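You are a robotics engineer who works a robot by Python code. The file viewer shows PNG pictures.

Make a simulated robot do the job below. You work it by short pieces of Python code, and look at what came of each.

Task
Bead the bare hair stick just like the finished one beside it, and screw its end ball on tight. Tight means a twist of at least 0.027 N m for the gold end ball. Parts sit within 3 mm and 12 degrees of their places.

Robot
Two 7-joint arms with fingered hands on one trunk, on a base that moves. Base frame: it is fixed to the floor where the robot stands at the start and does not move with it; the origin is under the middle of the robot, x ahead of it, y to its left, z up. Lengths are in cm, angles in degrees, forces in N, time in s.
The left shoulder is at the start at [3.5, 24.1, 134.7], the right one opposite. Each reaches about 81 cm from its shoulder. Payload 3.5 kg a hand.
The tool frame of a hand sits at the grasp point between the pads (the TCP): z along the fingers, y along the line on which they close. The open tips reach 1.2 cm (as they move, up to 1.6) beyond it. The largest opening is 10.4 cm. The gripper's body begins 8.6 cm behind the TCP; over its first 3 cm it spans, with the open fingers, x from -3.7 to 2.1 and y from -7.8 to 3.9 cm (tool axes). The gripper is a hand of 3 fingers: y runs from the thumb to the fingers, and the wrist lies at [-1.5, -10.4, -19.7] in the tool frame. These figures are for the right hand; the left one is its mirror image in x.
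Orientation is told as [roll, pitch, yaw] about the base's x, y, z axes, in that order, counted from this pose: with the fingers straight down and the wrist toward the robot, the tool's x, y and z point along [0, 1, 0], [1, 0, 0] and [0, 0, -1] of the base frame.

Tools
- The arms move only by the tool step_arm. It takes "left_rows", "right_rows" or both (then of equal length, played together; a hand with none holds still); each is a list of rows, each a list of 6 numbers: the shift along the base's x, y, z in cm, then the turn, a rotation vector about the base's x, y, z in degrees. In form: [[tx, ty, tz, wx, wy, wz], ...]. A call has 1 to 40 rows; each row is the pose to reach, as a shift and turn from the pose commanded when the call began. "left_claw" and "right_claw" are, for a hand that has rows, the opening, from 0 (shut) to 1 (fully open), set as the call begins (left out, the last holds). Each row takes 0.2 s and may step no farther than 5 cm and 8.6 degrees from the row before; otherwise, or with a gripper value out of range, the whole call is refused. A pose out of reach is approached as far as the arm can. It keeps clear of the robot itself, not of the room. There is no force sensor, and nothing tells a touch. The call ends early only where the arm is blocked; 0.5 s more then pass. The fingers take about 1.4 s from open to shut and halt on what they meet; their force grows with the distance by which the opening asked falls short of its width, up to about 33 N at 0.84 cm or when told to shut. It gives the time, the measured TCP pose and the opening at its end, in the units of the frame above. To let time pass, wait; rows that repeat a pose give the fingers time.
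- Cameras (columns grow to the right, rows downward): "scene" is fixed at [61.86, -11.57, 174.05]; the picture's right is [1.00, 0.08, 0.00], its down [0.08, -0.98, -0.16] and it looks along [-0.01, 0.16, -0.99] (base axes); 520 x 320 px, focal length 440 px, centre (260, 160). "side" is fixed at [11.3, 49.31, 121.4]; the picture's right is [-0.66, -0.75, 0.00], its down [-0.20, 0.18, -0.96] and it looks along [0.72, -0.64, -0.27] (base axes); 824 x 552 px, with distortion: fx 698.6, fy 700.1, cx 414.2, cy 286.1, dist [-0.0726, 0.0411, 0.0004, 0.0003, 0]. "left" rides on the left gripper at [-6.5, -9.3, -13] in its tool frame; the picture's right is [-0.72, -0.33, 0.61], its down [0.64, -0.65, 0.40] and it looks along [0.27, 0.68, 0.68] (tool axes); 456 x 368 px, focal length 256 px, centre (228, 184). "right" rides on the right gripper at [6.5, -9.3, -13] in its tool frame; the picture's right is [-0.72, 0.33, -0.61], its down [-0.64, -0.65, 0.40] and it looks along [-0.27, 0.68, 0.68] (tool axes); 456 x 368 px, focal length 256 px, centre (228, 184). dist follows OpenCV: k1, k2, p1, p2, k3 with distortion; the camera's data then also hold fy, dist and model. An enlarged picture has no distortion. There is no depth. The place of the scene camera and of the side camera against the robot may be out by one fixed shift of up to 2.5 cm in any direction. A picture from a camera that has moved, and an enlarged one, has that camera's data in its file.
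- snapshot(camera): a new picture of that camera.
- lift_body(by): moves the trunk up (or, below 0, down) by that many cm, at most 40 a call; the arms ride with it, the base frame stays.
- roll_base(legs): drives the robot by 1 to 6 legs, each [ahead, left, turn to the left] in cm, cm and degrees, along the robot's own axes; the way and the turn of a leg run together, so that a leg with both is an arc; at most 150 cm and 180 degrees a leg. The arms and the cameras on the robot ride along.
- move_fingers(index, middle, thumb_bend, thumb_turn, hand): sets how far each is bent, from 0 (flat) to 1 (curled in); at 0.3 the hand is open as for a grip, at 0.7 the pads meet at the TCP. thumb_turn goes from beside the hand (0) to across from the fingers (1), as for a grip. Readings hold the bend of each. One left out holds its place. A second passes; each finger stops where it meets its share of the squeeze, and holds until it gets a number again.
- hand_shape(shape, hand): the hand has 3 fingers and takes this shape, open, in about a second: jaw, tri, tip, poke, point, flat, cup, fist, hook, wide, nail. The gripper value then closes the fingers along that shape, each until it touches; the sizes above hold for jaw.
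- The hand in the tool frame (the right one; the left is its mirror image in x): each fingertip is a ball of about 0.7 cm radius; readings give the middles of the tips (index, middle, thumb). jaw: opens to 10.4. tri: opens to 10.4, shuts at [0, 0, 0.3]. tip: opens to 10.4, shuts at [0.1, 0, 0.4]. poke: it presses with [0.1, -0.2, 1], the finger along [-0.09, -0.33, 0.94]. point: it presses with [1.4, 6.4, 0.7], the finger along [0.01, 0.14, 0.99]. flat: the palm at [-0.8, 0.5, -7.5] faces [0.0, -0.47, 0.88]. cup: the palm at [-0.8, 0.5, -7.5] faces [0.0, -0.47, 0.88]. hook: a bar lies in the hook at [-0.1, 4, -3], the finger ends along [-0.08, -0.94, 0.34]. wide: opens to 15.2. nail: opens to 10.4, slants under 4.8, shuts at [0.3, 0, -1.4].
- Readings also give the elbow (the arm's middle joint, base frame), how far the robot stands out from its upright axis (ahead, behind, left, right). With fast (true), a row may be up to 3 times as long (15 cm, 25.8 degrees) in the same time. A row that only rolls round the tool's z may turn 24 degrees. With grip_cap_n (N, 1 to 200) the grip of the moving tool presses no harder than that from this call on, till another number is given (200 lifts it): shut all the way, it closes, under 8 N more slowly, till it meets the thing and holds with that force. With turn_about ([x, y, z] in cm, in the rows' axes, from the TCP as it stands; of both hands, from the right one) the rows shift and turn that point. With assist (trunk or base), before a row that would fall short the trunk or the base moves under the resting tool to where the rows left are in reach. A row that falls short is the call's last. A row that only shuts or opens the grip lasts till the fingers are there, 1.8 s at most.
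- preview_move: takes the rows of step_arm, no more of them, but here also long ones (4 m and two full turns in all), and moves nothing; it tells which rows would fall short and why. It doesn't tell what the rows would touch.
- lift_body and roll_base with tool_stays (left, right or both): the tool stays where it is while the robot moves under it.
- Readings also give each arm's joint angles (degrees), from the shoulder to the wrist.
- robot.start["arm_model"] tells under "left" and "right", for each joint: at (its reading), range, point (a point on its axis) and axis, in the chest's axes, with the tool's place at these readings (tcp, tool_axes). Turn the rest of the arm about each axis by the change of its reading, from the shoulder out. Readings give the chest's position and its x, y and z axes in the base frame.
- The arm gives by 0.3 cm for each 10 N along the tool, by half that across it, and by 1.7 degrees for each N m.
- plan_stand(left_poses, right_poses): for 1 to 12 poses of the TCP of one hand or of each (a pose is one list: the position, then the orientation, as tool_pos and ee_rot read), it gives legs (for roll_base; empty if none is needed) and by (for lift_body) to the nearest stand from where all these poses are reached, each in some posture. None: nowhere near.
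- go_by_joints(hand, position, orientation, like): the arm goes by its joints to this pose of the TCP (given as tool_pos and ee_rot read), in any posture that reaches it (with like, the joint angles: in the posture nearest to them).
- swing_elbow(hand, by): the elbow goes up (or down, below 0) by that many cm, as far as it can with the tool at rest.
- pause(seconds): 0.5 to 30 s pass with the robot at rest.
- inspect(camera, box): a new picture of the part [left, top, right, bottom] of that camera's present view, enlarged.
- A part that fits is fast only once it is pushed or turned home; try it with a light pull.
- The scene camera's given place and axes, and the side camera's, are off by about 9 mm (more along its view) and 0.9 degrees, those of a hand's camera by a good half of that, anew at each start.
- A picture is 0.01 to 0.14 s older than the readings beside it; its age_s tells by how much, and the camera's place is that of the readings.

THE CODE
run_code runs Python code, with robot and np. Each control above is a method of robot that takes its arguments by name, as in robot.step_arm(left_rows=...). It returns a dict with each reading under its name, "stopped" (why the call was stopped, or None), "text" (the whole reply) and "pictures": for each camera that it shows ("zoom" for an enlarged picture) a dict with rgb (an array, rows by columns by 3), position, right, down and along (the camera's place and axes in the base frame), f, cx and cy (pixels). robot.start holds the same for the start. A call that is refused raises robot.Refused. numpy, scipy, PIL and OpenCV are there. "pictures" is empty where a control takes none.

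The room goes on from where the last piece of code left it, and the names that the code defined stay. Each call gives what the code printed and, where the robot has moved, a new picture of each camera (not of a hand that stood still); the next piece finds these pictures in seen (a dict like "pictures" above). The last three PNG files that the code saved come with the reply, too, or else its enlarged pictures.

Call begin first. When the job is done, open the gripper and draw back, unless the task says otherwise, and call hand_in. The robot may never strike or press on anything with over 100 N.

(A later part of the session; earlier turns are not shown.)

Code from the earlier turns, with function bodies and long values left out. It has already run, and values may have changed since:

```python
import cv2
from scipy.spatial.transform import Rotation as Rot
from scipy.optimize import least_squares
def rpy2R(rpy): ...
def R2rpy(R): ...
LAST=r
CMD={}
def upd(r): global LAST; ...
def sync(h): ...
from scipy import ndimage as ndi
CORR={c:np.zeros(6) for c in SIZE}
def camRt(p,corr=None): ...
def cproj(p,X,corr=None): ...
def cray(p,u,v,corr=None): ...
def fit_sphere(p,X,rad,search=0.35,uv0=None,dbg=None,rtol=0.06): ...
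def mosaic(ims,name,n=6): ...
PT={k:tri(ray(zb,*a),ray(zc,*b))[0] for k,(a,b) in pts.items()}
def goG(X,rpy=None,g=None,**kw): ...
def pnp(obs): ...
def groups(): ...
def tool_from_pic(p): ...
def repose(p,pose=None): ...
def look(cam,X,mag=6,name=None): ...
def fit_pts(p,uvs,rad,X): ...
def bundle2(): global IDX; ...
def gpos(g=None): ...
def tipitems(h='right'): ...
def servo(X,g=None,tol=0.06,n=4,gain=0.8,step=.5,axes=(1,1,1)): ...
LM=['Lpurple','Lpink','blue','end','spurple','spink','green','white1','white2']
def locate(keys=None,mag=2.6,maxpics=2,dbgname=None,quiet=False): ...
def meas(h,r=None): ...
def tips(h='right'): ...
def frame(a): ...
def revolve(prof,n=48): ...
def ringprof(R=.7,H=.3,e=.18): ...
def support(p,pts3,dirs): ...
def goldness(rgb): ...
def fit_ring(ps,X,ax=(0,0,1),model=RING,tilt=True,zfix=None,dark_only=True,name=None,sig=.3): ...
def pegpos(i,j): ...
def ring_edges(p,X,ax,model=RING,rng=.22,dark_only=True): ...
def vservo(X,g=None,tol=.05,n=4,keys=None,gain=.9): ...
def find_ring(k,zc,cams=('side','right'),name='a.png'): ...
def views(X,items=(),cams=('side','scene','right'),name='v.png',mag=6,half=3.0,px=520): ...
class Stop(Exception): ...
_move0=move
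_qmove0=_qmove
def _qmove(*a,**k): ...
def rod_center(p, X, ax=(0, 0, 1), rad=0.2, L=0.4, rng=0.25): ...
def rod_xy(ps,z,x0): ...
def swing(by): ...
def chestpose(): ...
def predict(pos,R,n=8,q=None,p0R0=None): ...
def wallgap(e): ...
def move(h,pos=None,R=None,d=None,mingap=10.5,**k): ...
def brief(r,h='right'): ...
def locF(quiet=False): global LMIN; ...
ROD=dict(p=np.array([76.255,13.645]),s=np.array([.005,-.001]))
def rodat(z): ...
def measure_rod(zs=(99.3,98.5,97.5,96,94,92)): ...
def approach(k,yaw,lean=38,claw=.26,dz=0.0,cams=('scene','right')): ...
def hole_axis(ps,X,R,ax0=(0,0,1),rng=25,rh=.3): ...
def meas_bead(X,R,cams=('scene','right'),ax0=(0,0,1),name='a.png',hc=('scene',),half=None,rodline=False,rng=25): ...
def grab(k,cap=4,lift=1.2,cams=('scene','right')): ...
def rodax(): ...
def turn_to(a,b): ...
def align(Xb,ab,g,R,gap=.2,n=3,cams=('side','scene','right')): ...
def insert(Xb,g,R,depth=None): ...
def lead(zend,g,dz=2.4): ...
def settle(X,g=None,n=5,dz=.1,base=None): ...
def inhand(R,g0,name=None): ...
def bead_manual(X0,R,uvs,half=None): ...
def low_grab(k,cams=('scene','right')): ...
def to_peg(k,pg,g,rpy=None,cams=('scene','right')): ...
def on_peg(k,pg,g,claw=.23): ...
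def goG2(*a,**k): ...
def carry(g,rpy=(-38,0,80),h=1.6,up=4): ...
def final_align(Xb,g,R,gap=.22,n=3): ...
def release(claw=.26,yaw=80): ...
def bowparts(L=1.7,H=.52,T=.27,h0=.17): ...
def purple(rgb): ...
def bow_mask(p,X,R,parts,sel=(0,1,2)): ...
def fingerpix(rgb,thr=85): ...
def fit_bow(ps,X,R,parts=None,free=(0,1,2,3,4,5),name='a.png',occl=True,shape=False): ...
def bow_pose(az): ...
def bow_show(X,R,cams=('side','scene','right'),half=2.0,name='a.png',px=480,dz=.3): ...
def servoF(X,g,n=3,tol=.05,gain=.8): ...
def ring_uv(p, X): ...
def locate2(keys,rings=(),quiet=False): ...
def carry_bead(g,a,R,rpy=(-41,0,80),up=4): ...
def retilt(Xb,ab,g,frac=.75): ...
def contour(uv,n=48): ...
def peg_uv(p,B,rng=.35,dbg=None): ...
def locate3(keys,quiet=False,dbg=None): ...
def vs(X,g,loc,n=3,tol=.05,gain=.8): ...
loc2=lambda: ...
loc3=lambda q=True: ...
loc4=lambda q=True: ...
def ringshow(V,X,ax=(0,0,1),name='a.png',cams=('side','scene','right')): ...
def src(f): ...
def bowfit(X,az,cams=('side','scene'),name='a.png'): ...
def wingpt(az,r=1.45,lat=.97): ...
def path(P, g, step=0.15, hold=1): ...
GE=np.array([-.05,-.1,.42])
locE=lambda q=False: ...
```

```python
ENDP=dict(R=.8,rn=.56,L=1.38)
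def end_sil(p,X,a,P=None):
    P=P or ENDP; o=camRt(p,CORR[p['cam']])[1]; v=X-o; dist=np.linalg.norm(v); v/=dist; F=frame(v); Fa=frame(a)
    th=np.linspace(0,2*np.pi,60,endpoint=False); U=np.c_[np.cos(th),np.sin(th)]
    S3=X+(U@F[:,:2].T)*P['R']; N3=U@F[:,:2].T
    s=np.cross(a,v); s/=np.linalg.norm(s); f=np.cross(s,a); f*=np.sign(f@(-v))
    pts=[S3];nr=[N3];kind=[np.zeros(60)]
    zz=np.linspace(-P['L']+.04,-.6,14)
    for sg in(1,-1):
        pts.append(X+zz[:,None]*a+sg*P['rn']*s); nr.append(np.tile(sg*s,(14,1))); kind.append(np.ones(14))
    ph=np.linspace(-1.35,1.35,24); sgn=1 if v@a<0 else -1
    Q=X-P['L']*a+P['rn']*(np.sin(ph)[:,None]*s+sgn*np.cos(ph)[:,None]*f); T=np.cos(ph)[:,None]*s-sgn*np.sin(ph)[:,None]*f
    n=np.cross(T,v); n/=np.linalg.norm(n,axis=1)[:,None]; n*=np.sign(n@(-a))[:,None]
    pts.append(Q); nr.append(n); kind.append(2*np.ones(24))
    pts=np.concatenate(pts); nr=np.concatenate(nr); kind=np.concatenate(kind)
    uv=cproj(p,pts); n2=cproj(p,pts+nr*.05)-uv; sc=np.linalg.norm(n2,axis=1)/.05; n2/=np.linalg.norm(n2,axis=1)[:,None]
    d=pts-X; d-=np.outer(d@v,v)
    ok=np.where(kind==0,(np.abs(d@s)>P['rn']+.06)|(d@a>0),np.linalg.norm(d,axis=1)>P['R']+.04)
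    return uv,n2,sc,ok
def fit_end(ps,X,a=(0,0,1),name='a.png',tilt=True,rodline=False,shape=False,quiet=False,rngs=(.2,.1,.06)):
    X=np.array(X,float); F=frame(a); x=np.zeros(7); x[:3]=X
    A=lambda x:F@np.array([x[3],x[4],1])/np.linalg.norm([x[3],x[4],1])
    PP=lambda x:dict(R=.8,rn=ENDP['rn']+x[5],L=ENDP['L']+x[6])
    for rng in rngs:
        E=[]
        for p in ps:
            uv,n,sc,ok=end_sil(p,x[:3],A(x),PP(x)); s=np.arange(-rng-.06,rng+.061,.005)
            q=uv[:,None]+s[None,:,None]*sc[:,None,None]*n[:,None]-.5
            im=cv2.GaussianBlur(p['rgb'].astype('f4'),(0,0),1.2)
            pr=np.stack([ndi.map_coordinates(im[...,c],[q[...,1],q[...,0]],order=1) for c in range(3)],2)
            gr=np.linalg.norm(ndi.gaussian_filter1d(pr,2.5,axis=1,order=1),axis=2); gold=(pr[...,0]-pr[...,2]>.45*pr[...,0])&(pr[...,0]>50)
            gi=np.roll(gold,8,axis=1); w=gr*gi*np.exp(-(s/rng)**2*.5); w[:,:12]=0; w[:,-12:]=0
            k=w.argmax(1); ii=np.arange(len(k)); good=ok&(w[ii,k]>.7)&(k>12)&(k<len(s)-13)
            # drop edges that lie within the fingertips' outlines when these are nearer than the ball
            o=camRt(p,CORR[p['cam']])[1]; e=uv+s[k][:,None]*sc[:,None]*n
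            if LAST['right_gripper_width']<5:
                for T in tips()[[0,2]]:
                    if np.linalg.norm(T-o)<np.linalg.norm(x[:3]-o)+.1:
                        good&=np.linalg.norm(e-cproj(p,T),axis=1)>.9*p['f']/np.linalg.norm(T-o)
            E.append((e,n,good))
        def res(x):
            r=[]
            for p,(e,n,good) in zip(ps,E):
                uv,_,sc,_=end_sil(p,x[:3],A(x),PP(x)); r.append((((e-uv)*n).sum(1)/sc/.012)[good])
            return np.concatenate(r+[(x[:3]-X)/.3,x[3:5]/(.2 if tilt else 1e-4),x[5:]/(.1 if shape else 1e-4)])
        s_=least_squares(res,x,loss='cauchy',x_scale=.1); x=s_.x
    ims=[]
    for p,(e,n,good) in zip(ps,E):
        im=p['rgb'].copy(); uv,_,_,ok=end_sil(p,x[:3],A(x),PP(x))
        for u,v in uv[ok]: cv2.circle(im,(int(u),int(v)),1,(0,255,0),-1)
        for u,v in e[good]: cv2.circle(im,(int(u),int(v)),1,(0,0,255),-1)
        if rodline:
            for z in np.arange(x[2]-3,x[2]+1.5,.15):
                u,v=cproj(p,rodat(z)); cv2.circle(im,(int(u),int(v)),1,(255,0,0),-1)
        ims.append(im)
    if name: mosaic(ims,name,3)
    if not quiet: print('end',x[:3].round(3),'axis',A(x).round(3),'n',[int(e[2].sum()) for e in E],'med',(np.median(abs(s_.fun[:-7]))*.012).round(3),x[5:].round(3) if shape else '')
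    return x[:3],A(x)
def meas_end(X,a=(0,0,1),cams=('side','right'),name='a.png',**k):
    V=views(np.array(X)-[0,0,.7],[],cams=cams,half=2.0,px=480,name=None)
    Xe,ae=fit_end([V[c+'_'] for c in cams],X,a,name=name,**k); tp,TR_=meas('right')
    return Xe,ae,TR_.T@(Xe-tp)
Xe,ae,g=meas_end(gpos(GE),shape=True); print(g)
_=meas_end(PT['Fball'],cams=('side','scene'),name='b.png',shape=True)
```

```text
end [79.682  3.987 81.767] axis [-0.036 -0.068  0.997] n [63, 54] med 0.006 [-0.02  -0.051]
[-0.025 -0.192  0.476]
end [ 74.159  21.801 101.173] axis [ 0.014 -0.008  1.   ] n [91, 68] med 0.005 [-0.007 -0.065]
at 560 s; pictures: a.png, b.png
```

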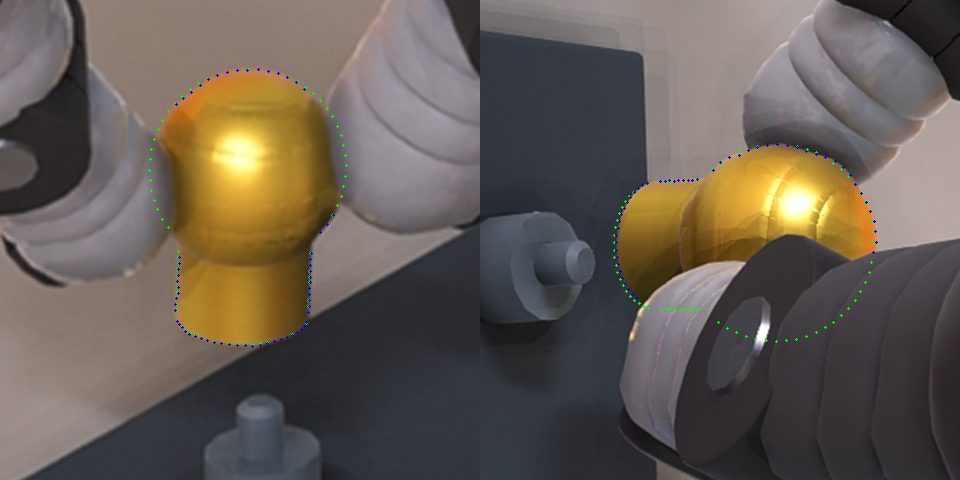

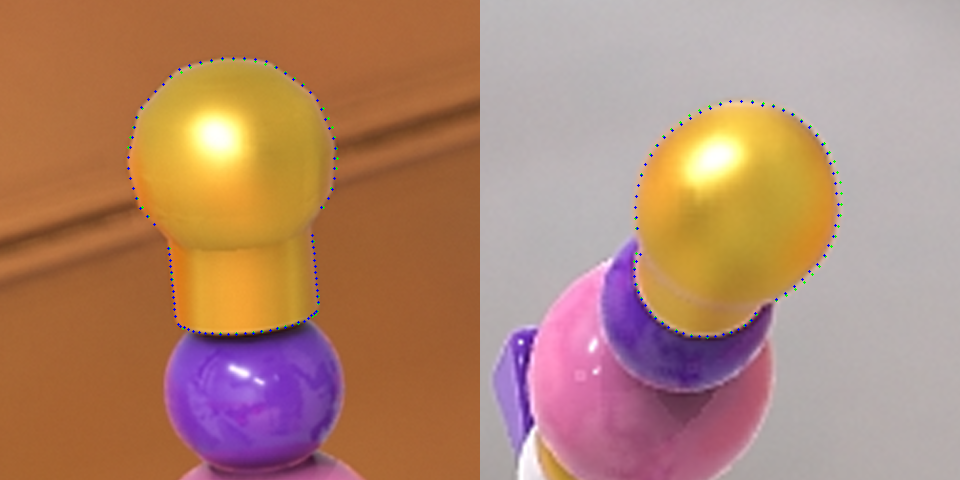

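```python
ENDP.update(rn=.55,L=1.32)
TIPM=revolve([(.195,-.55),(.195,-.12),(.09,0)],32)
def meas_tip(cams=('side','scene'),name='b.png'):
    V=views(PT['tip']-[0,0,.4],[],cams=cams,half=1.2,px=480,name=None); xy=PT['tip'][:2].copy(); z=100.12
    for it in range(2):
        A=[];b=[]
        for c in cams:
            (o,d),be=rod_center(V[c+'_'],[*xy,z],L=.13,rad=.195,rng=.22); n=np.array([-d[1],d[0]]); n/=np.linalg.norm(n); A.append(n); b.append(n@o[:2])
        xy=np.linalg.lstsq(np.array(A),np.array(b),rcond=None)[0]
    s=(xy-np.array([76.16,13.66]))/(z-81.5); ROD['s']=s; ROD['p']=xy+s*(100.4-z); PT['tip']=rodat(100.42); ims=[]
    for c in cams:
        p=V[c+'_']; im=p['rgb'].copy(); cv2.polylines(im,[cv2.convexHull((cproj(p,PT['tip']+TIPM)*16-8).astype('i4'))],True,(0,255,0),1,cv2.LINE_AA,4); ims.append(im)
    mosaic(ims,name,3); print('tip',PT['tip'].round(3),s.round(4))
meas_tip()
```

```text
tip [ 76.272  13.686 100.42 ] [0.006 0.001]
at 560 s; pictures: b.png
```

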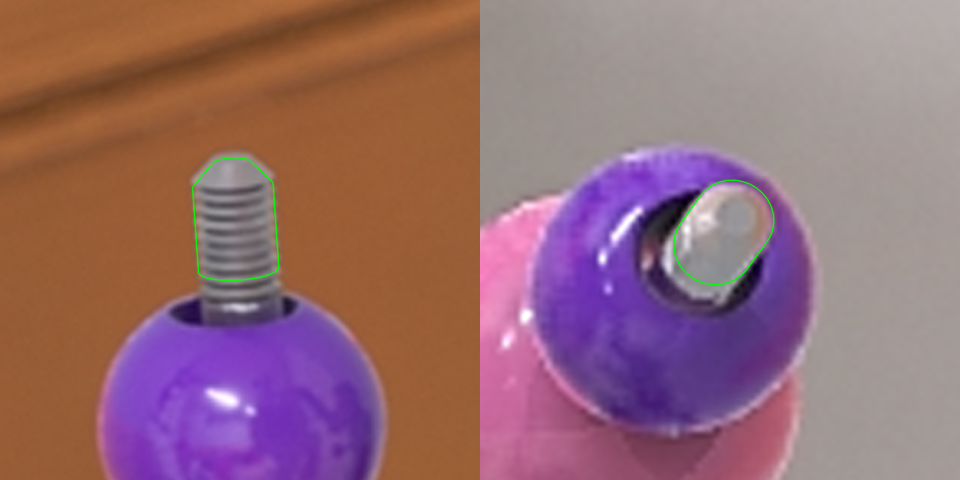

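```python
PT['tip'][2]=100.45
at=meas('right')[1].T@ae; Rt=rpy2R((-20,0,82)); Rt=turn_to(Rt@at,rodax())@Rt; print(R2rpy(Rt).round(1))
goG2(gpos(g)+[0,0,4],g=g,step=1.5,hold=0,quiet=True)
goG2((78,3,105),g=g,step=3,hold=0,quiet=True)
goG2(PT['tip']+[0,0,5],Rt,g=g,step=2.5,hold=0,quiet=True)
goG(rodat(102.7),g=g,step=.8,hold=1); locF()
Xe,ae,g=meas_end(gpos(g),rodax(),cams=('side','right','scene'),rodline=True); print(g,Xe-rodat(Xe[2]))
```

```text
[-19.4   4.4  82. ]
err [ 0.02 -0.11 -0.22] 0.1 t 565.9 right [76.16, 13.83, 102.9] [-19.4, 4.4, 81.9] w 1.06 q [50, 14, -39, 104, 42, -90, -27] gap 21
locate ['Fball', 'Fpink', 'Fw2', 'Fpurple'] d [ 0.02 -0.08  0.05 -0.04 -0.    0.  ] rms 0.003 est-cmd [ 0.04 -0.19 -0.18]
end [ 76.405  13.557 102.46 ] axis [ 0.008 -0.028  1.   ] n [74, 51, 0] med 0.004 
[-0.074 -0.118  0.554] [ 0.121 -0.132  0.   ]
at 566 s; pictures: scene, right, side, a.png
```

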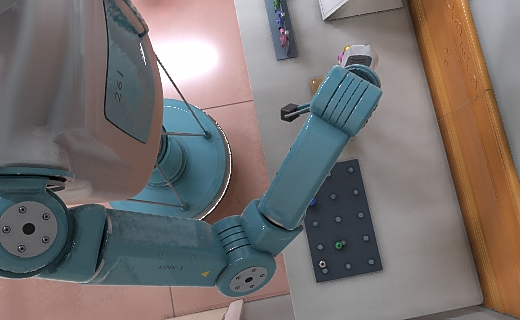

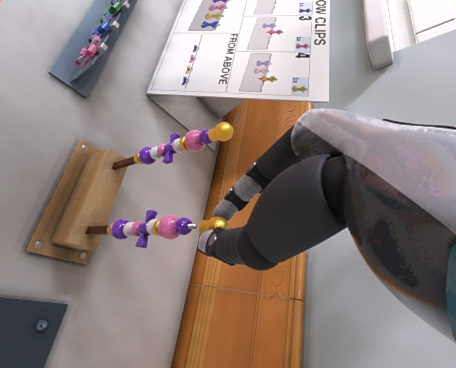

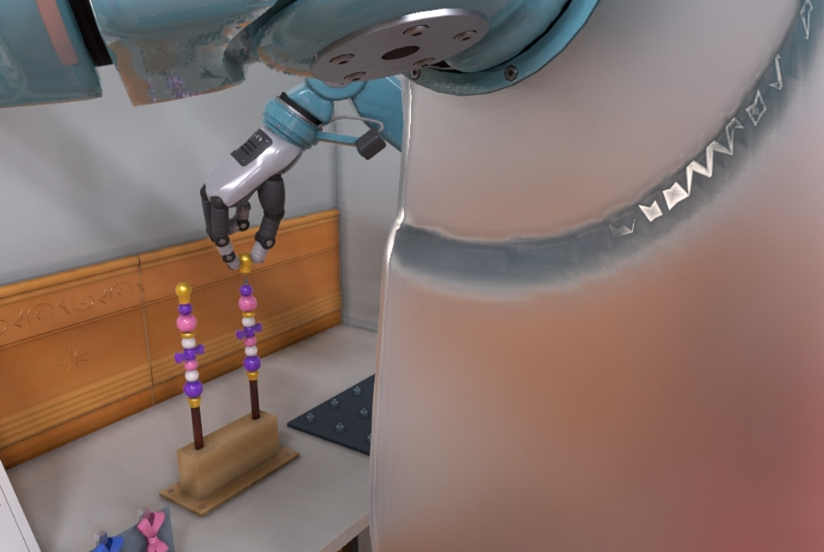

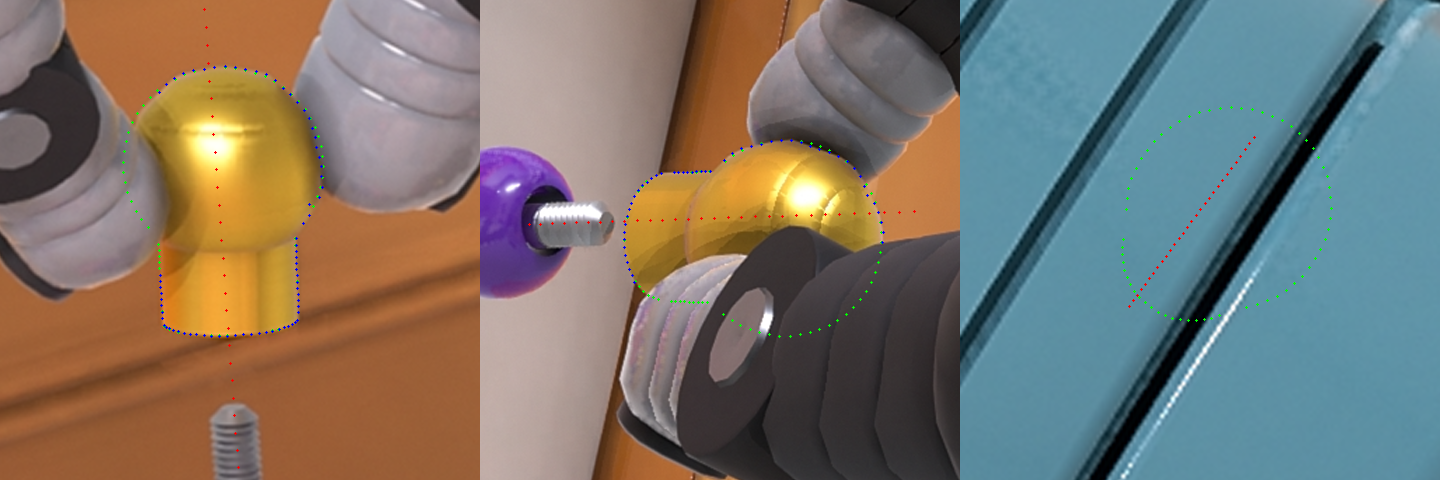

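```python
src(_move0); src(_qmove0)
Rc_=CMD['right'][1]; Rt=Rot.from_rotvec(rodax()*np.radians(48)).as_matrix()@turn_to(ae,rodax())@Rc_; print(R2rpy(Rt).round(1))
def spin(dang,g,dz=0,dxy=(0,0),astep=4,hold=1,claw=None,cap=None,ax=None):
    # turn about the (near) vertical axis through tool point g, exact arc, with a feed dz
    p0,R0=CMD['right']; c=p0+R0@np.array(g); ax=rodax() if ax is None else np.array(ax,float); ax=ax/np.linalg.norm(ax)
    n=max(1,int(np.ceil(abs(dang)/astep))); rows=[]
    for i in range(1,n+1):
        w=ax*dang*i/n; Rr=Rot.from_rotvec(w,degrees=True).as_matrix()@R0; p=c+(ax*dz+np.r_[dxy,0])*i/n-Rr@np.array(g); rows.append([*(p-p0),*w])
    rows+=[rows[-1]]*hold
    return rows,p,Rr
```

```text
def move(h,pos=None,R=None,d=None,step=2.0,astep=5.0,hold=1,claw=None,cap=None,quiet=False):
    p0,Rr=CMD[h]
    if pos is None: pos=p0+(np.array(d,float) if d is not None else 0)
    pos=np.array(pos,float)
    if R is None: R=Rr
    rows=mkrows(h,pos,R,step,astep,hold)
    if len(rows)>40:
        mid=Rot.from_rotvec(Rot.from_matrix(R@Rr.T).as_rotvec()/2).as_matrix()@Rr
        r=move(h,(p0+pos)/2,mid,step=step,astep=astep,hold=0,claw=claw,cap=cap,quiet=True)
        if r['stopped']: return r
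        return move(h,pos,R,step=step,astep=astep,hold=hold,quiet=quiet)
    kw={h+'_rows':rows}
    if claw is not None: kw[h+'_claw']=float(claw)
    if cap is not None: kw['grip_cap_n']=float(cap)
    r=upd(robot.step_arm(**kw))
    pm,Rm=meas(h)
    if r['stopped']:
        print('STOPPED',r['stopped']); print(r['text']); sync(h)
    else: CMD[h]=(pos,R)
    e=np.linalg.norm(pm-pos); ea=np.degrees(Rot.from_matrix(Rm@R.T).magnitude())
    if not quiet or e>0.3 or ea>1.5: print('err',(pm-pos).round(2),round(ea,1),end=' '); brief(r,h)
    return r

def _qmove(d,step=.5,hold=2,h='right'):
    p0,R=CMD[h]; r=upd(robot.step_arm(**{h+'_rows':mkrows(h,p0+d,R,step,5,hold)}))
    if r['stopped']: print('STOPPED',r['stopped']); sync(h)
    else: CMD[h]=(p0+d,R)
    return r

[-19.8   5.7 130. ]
at 566 s; pictures: none, as the robot has not moved
```

```python
spin_rows=spin
def spin(dang,g,dz=0,dxy=(0,0),astep=4,hold=1,claw=None,cap=None,ax=None,quiet=False):
    rows,p,Rr=spin_rows(dang,g,dz,dxy,astep,hold,ax=ax); assert len(rows)<=40
    kw=dict(right_rows=[[float(v) for v in r] for r in rows])
    if claw is not None: kw['right_claw']=float(claw)
    if cap is not None: kw['grip_cap_n']=float(cap)
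    r=upd(robot.step_arm(**kw))
    if r['stopped']: print(r['text']); sync('right'); raise Stop(r['stopped'])
    CMD['right']=(p,Rr); pm,Rm=meas('right')
    if not quiet: print('err',(pm-p).round(2),round(np.degrees(Rot.from_matrix(Rm@Rr.T).magnitude()),1),end=' '); brief(r,'right')
    return r
p0,Rc_=CMD['right']
goG(p0+Rc_@g+[-.1,.1,.3],turn_to(ae,rodax())@Rc_,g=g,hold=0,quiet=True)
spin(46,g); locF()
Xe,ae,g=meas_end(gpos(g),rodax(),cams=('side','right'),rodline=True); print(g,Xe-rodat(Xe[2]))
```

```text
err [-0.1   0.06 -0.12] 0.4 t 569.2 right [75.86, 13.88, 103.3] [-19.9, 5.5, 128.3] w 1.06 q [58, 15, -39, 88, 73, -94, -76] gap 20
locate ['Fpurple'] d [ 0.02 -0.04 -0.04 -0.01 -0.01 -0.  ] rms 0.0 est-cmd [-0.08  0.02 -0.15]
end [ 76.189  13.73  102.915] axis [ 0.028 -0.032  0.999] n [48, 50] med 0.005 
[-0.034 -0.241  0.411] [-0.097  0.04   0.   ]
at 569 s; pictures: scene, right, side, a.png
```

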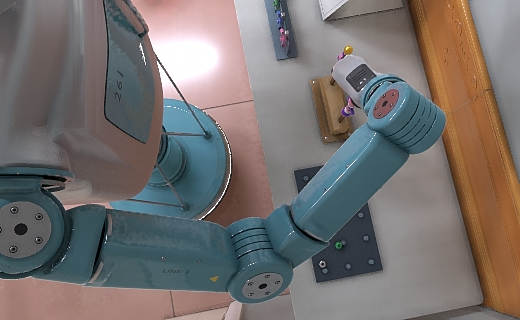

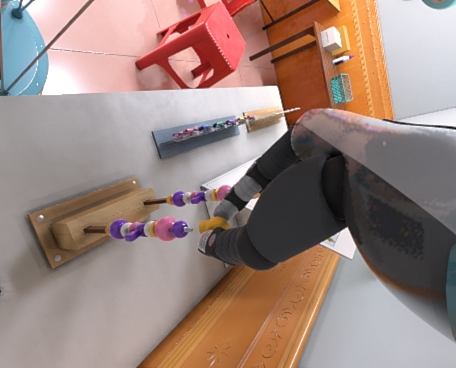

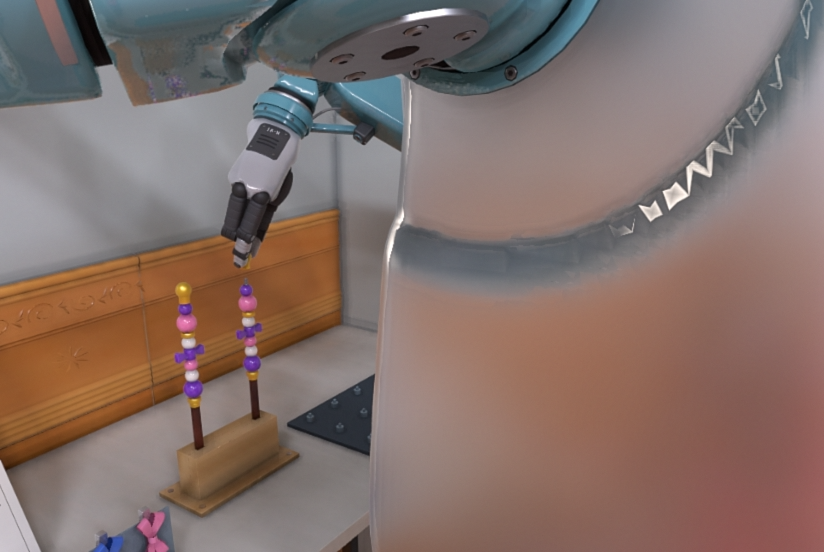

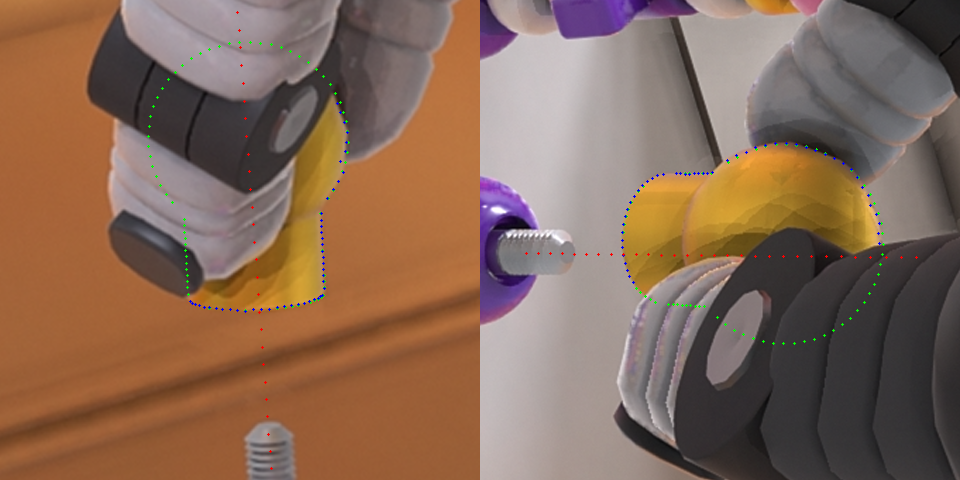

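```python
GB=np.array([-.045,-.19,.47])
def mE(X=None,name='a.png',cams=('side','right')):
    locF(True); Xe,ae,g=meas_end(gpos(GB) if X is None else X,rodax(),cams=cams,rodline=True,name=name,quiet=True); B=Xe-ENDP['L']*ae
    print('ball',Xe.round(3),'tilt',np.degrees(ae-rodax())[:2].round(1),'mouth off',(B-rodat(B[2]))[:2].round(3),'dz tip %.3f'%(B[2]-PT['tip'][2]),'g',g.round(2),'cmd c',(CMD['right'][0]+CMD['right'][1]@GB).round(2),'w',LAST['right_gripper_width'])
    return Xe,ae,B
p0,Rc_=CMD['right']
w=Rot.from_matrix(turn_to(ae,rodax())).as_rotvec()*.8
goG(p0+Rc_@GB+[.09,-.04,-.6],Rot.from_rotvec(w).as_matrix()@Rc_,g=GB,hold=1,step=.4,quiet=True)
Xe,ae,B=mE()
for i in range(3):
    e=PT['tip']+[0,0,.15]-B
    if np.linalg.norm(e[:2])<.05 and abs(e[2])<.1: break
    _qmove(e*[.7,.7,.9],hold=1); Xe,ae,B=mE()
```

```text
ball [ 76.411  13.575 102.239] tilt [-0.5  0. ] mouth off [ 0.141 -0.114] dz tip 0.469 g [-0.06 -0.16  0.52] cmd c [ 76.35  13.72 102.41] w 1.06
ball [ 76.306  13.674 101.941] tilt [-0.2 -0.2] mouth off [ 0.03 -0.01] dz tip 0.171 g [-0.05 -0.2   0.47] cmd c [ 76.25  13.8  102.13] w 1.06
at 571 s; pictures: scene, right, side, a.png
```

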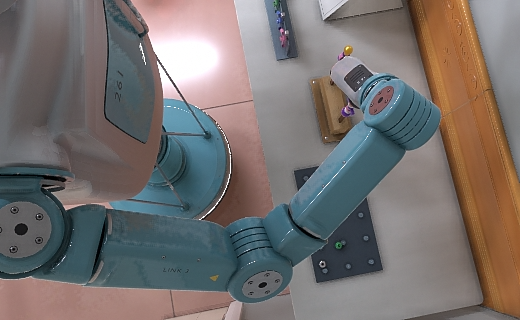

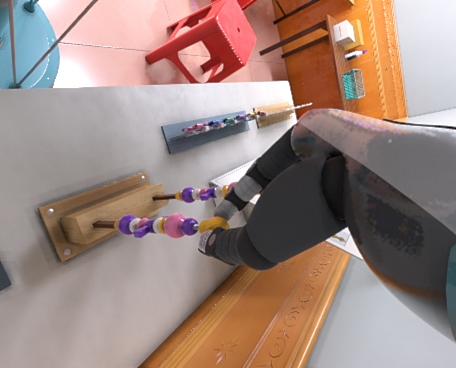

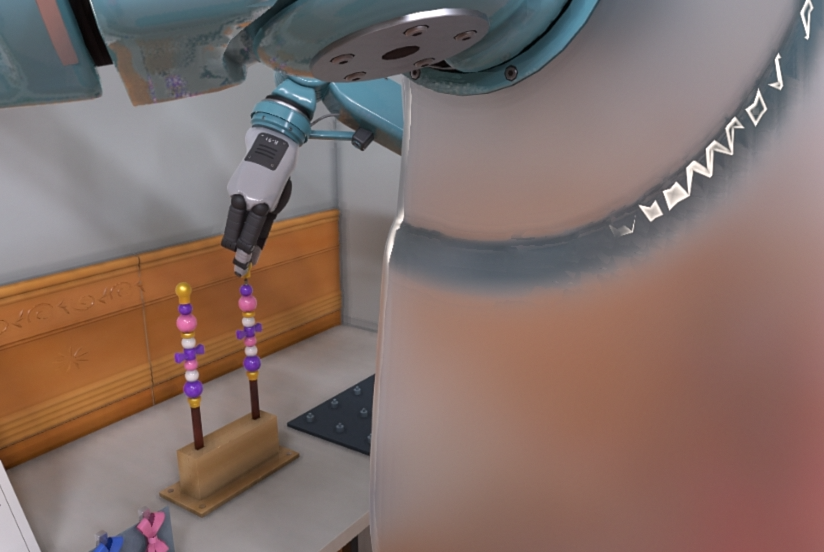

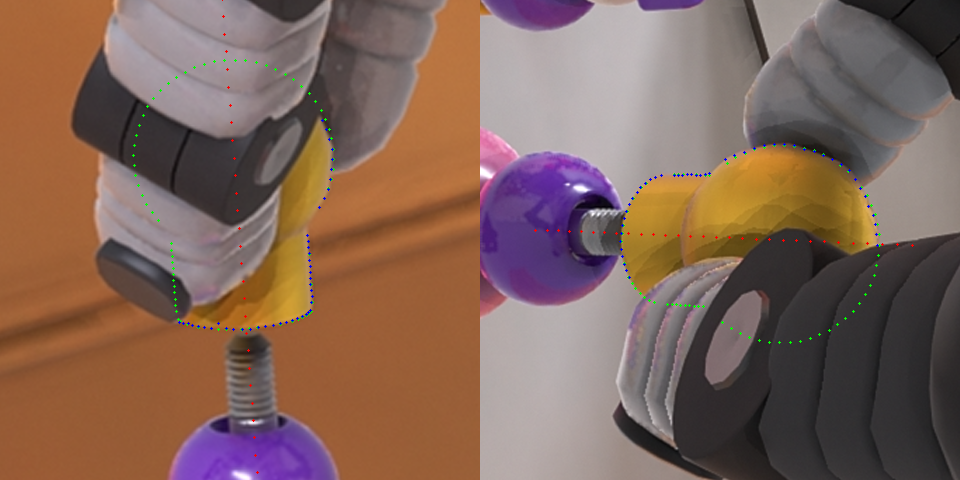

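```python
for dz in (-.25,-.15,-.12):
    _qmove(np.array([0,0,dz]),step=.15,hold=1); Xe,ae,B=mE()
```

```text
ball [ 76.305  13.619 101.671] tilt [-0.3 -0.1] mouth off [ 0.033 -0.066] dz tip -0.099 g [-0.04 -0.23  0.43] cmd c [ 76.25  13.8  101.88] w 1.06
ball [ 76.316  13.622 101.574] tilt [-0.6  0.1] mouth off [ 0.051 -0.068] dz tip -0.196 g [-0.07 -0.13  0.56] cmd c [ 76.25  13.8  101.73] w 1.06
ball [ 76.304  13.621 101.464] tilt [-0.1  0.1] mouth off [ 0.028 -0.068] dz tip -0.306 g [-0.07 -0.15  0.53] cmd c [ 76.25  13.8  101.61] w 1.05
at 573 s; pictures: scene, right, side, a.png
```

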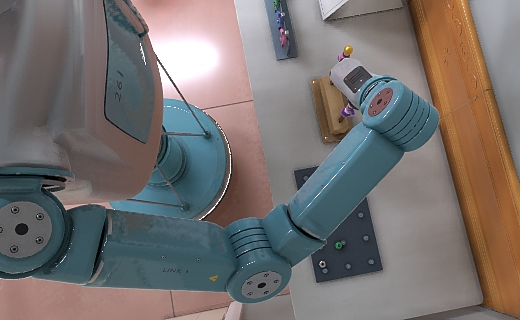

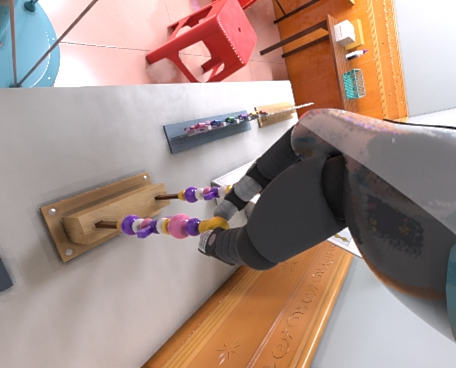

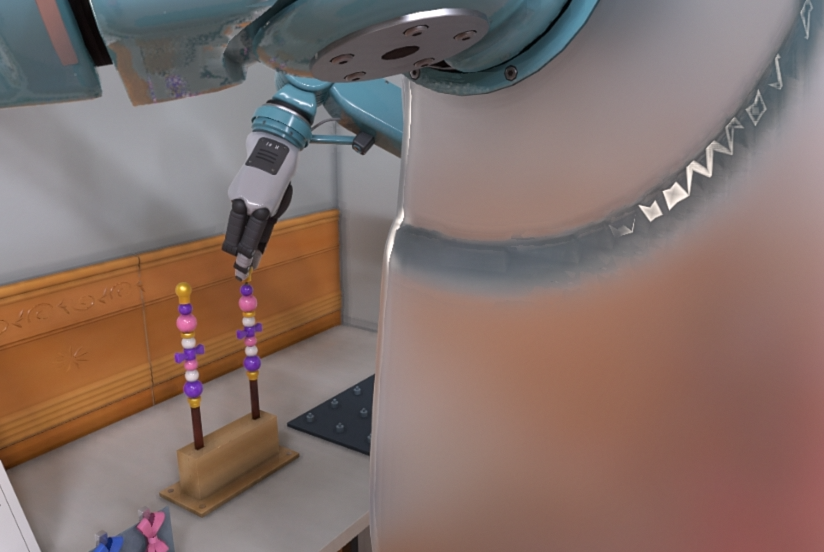

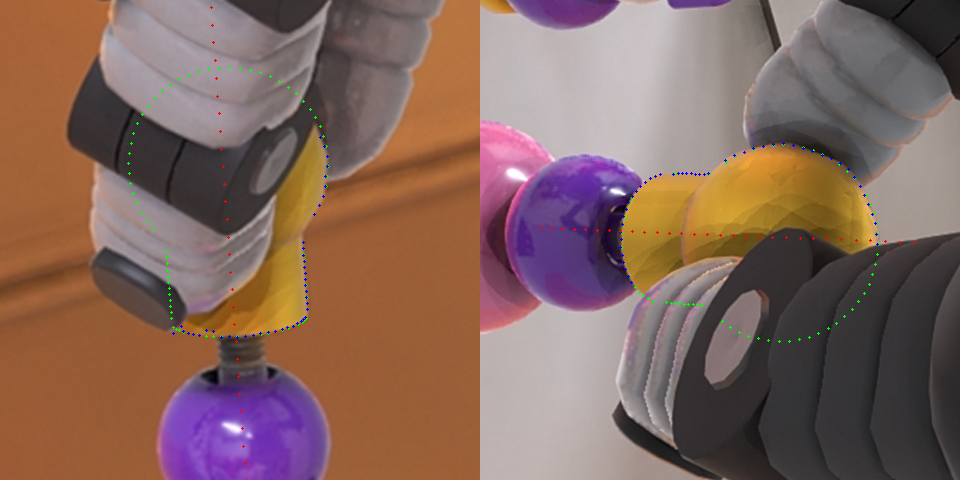

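```python
zprev=Xe[2]
for dz in (-.1,-.1):
    _qmove(np.array([0,0,dz]),step=.15,hold=1); Xe,ae,B=mE()
    if zprev-Xe[2]<.04: break
    zprev=Xe[2]
```

```text
ball [ 76.296  13.621 101.46 ] tilt [-0.2 -0.2] mouth off [ 0.022 -0.062] dz tip -0.310 g [-0.08 -0.16  0.49] cmd c [ 76.25  13.8  101.51] w 1.05
at 573 s; pictures: scene, side, a.png
```

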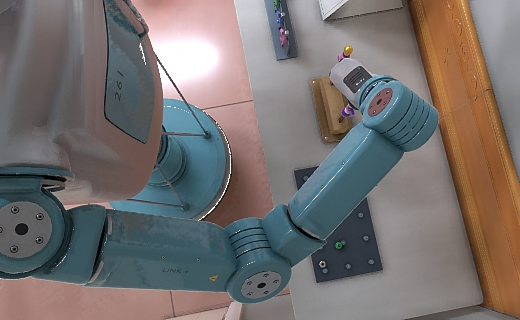

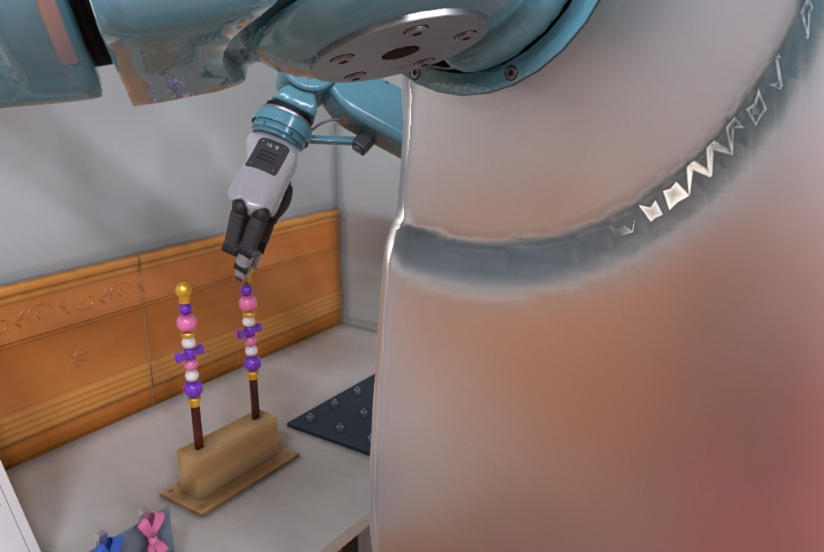

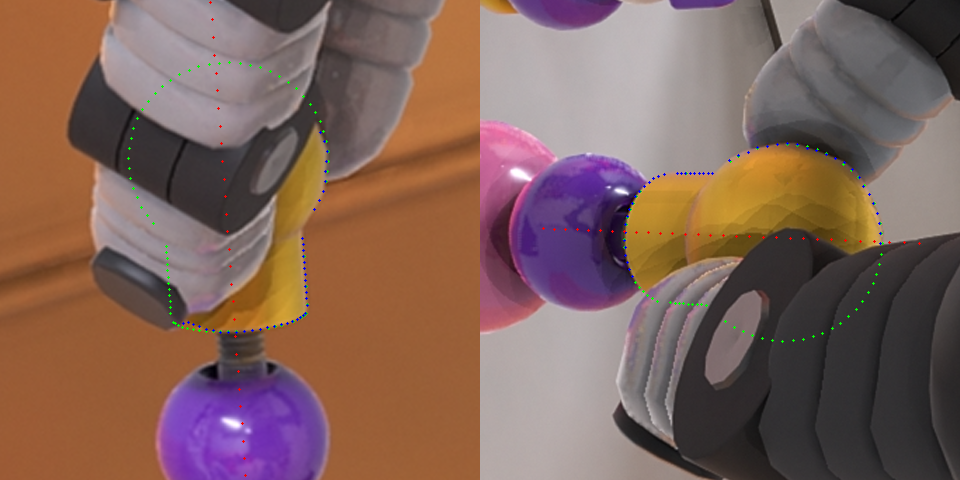

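```python
spin(-38,GB,dz=-.02); Xe,ae,B=mE(Xe,name='b.png')
spin(-38,GB,dz=-.02); Xe,ae,B=mE(Xe)
```

```text
err [ 0.09 -0.06  0.01] 0.2 t 575.6 right [76.14, 13.99, 101.89] [-19.5, 7.7, 90.2] w 1.05 q [52, 14, -42, 101, 47, -90, -35] gap 20
ball [ 76.311  13.653 101.458] tilt [0.3 0.5] mouth off [ 0.026 -0.046] dz tip -0.312 g [-0.12 -0.15  0.44] cmd c [ 76.25  13.8  101.49] w 1.05
err [ 0.09  0.05 -0.05] 0.1 t 578.0 right [76.34, 14.17, 101.81] [-19.7, 8.0, 52.1] w 1.05 q [58, 12, -54, 102, 28, -96, 8] gap 22
ball [ 76.324  13.746 101.477] tilt [-1.4  0.3] mouth off [0.077 0.052] dz tip -0.293 g [-0.04 -0.29  0.29] cmd c [ 76.25  13.8  101.47] w 1.05
at 578 s; pictures: scene, right, side, b.png, a.png
```

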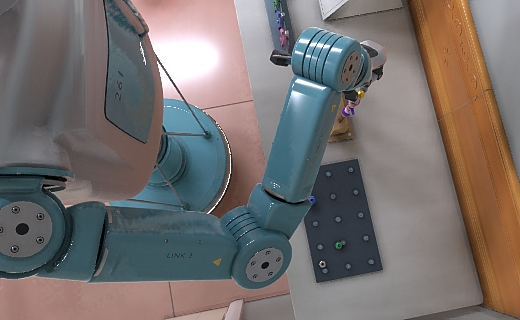

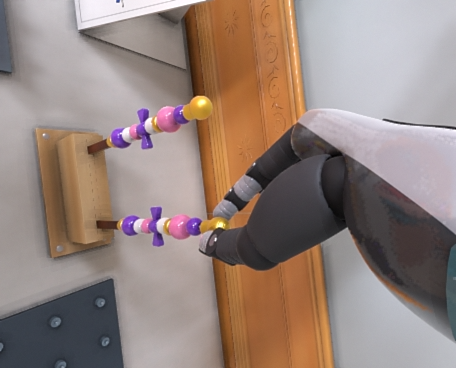

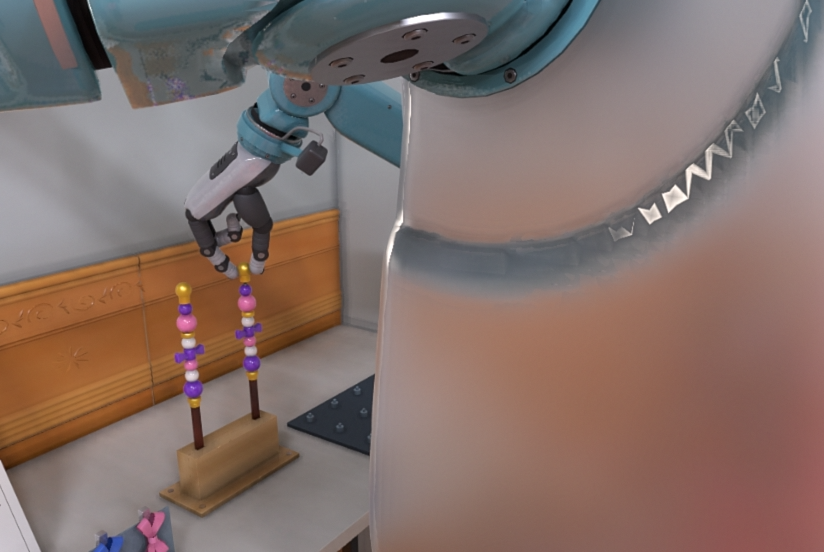

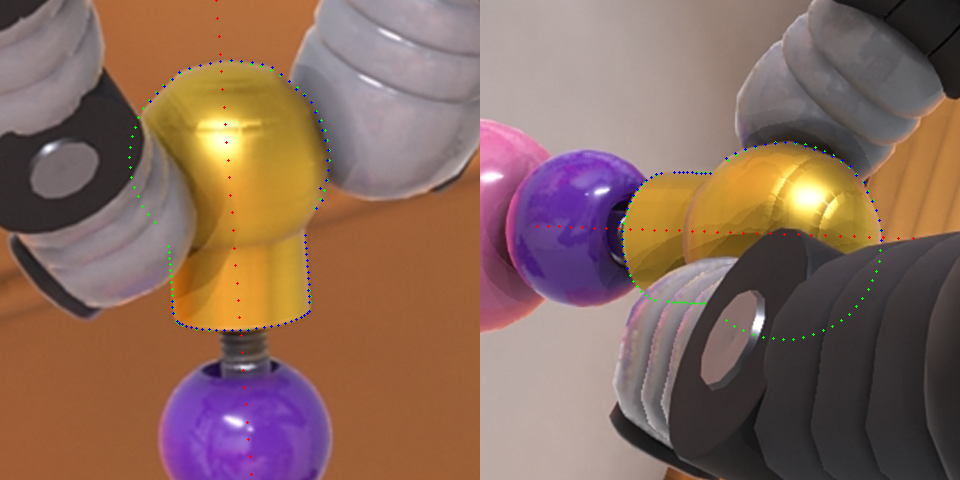

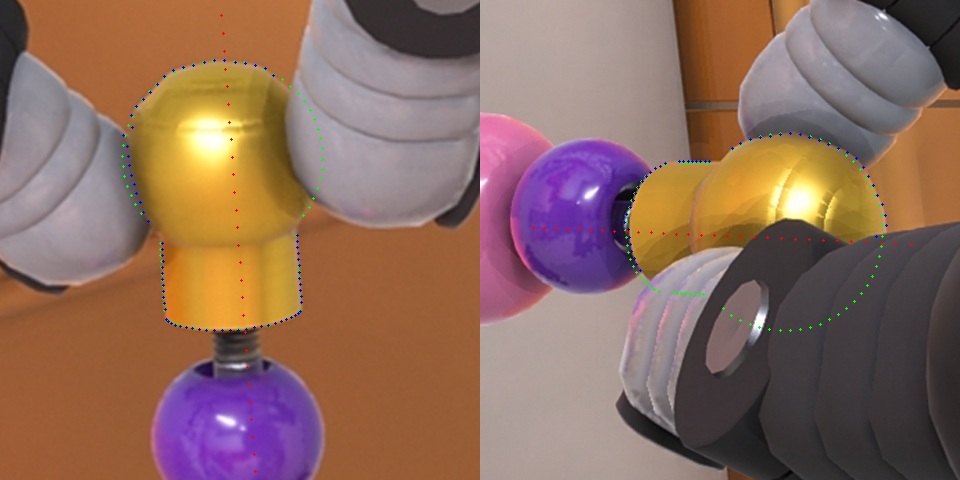

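```python
def gapmeas(name='a.png',extra=True):
    # side camera only: height of the ball's centre over the pink bead's centre, both taken on the rod's vertical plane
    V=views(rodat(99.7),[],cams=('side',),half=3.1,px=744,name=None); p=V['side_']
    def onrod(uv):
        o,d=cray(p,*uv); t=((rodat(100)-o)[:2]@d[:2])/(d[:2]@d[:2]); return o+t*d
    fp=fit_sphere(V['side'],rodat(97.62),1.0,search=.35,rtol=.0); Xp=onrod(cproj(p,(lambda o,d:o+60*d)(*cray(V['side'],*fp['uv']))))
    fs=fit_sphere(V['side'],rodat(99.15),.68,search=.35,rtol=.0); Xs_=onrod(cproj(p,(lambda o,d:o+60*d)(*cray(V['side'],*fs['uv']))))
    X0=Xs_+[0,0,STATE['h']]
    Xe,ae=fit_end([p],X0,rodax(),name=name,tilt=False,quiet=True); Xe=onrod(cproj(p,Xe)); STATE['h']=Xe[2]-Xs_[2]
    print('pink %.3f purple %.3f ball %.3f | ball-purple %.3f ball-pink %.3f'%(Xp[2],Xs_[2],Xe[2],Xe[2]-Xs_[2],Xe[2]-Xp[2]),'xy',Xe[:2].round(2),Xs_[:2].round(2))
    return Xe,Xs_,Xp
STATE=dict(h=2.3)
gapmeas(name=None)
spin(-34,GB,dz=-.02,dxy=(-.03,-.05)); gapmeas()
```

```text
pink 97.577 purple 99.103 ball 101.477 | ball-purple 2.374 ball-pink 3.900 xy [76.31 13.76] [76.33 13.79]
err [ 0.13 -0.02 -0.15] 0.3 t 580.0 right [76.52, 14.0, 101.69] [-19.8, 8.2, 18.3] w 0.98 q [69, 8, -67, 92, 28, -107, 46] gap 25
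pink 97.580 purple 99.092 ball 101.470 | ball-purple 2.379 ball-pink 3.891 xy [76.28 13.71] [76.3  13.75]
at 580 s; pictures: scene, right, side, a.png
```

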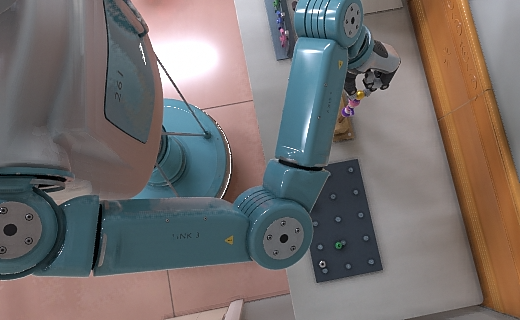

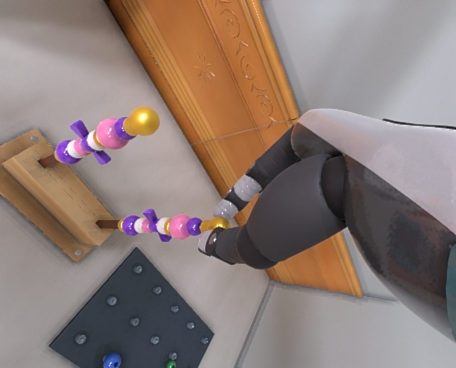

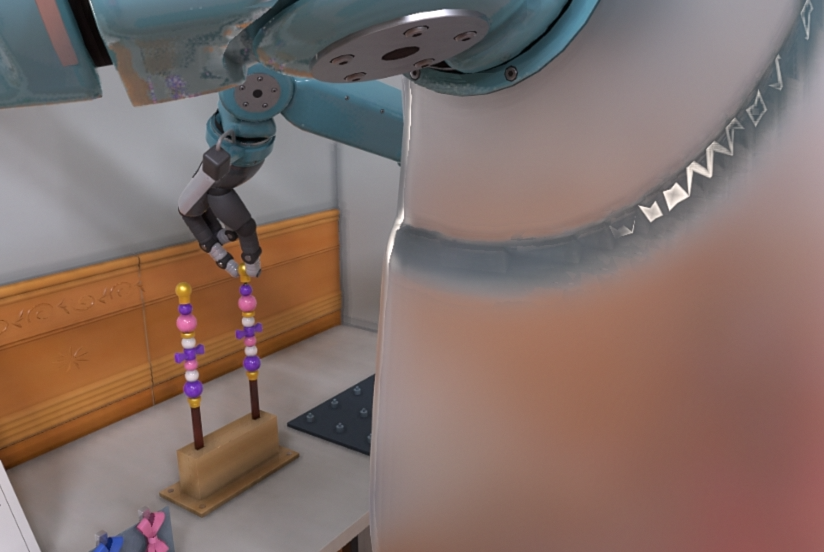

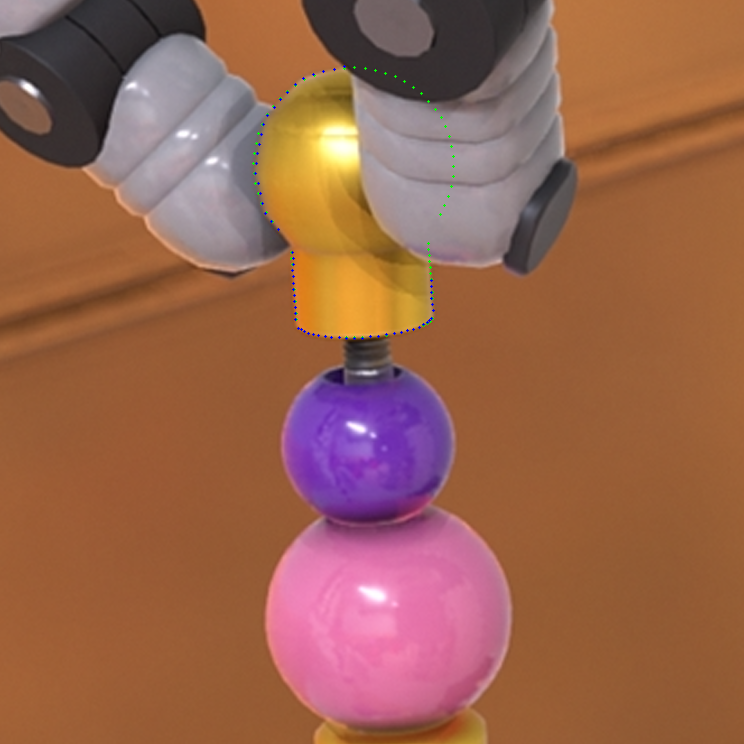

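```python
_qmove(np.array([0,0,.22]),step=.11,hold=1); gapmeas(name='b.png')
_qmove(np.array([0,0,.15]),step=.11,hold=1); gapmeas(); print(LAST['right_gripper_width'])
```

```text
pink 97.599 purple 99.128 ball 101.490 | ball-purple 2.362 ball-pink 3.891 xy [76.24 13.62] [76.26 13.66]
pink 97.833 purple 99.361 ball 101.720 | ball-purple 2.359 ball-pink 3.888 xy [76.25 13.64] [76.27 13.69]
0.93
at 581 s; pictures: scene, right, side, b.png, a.png
```

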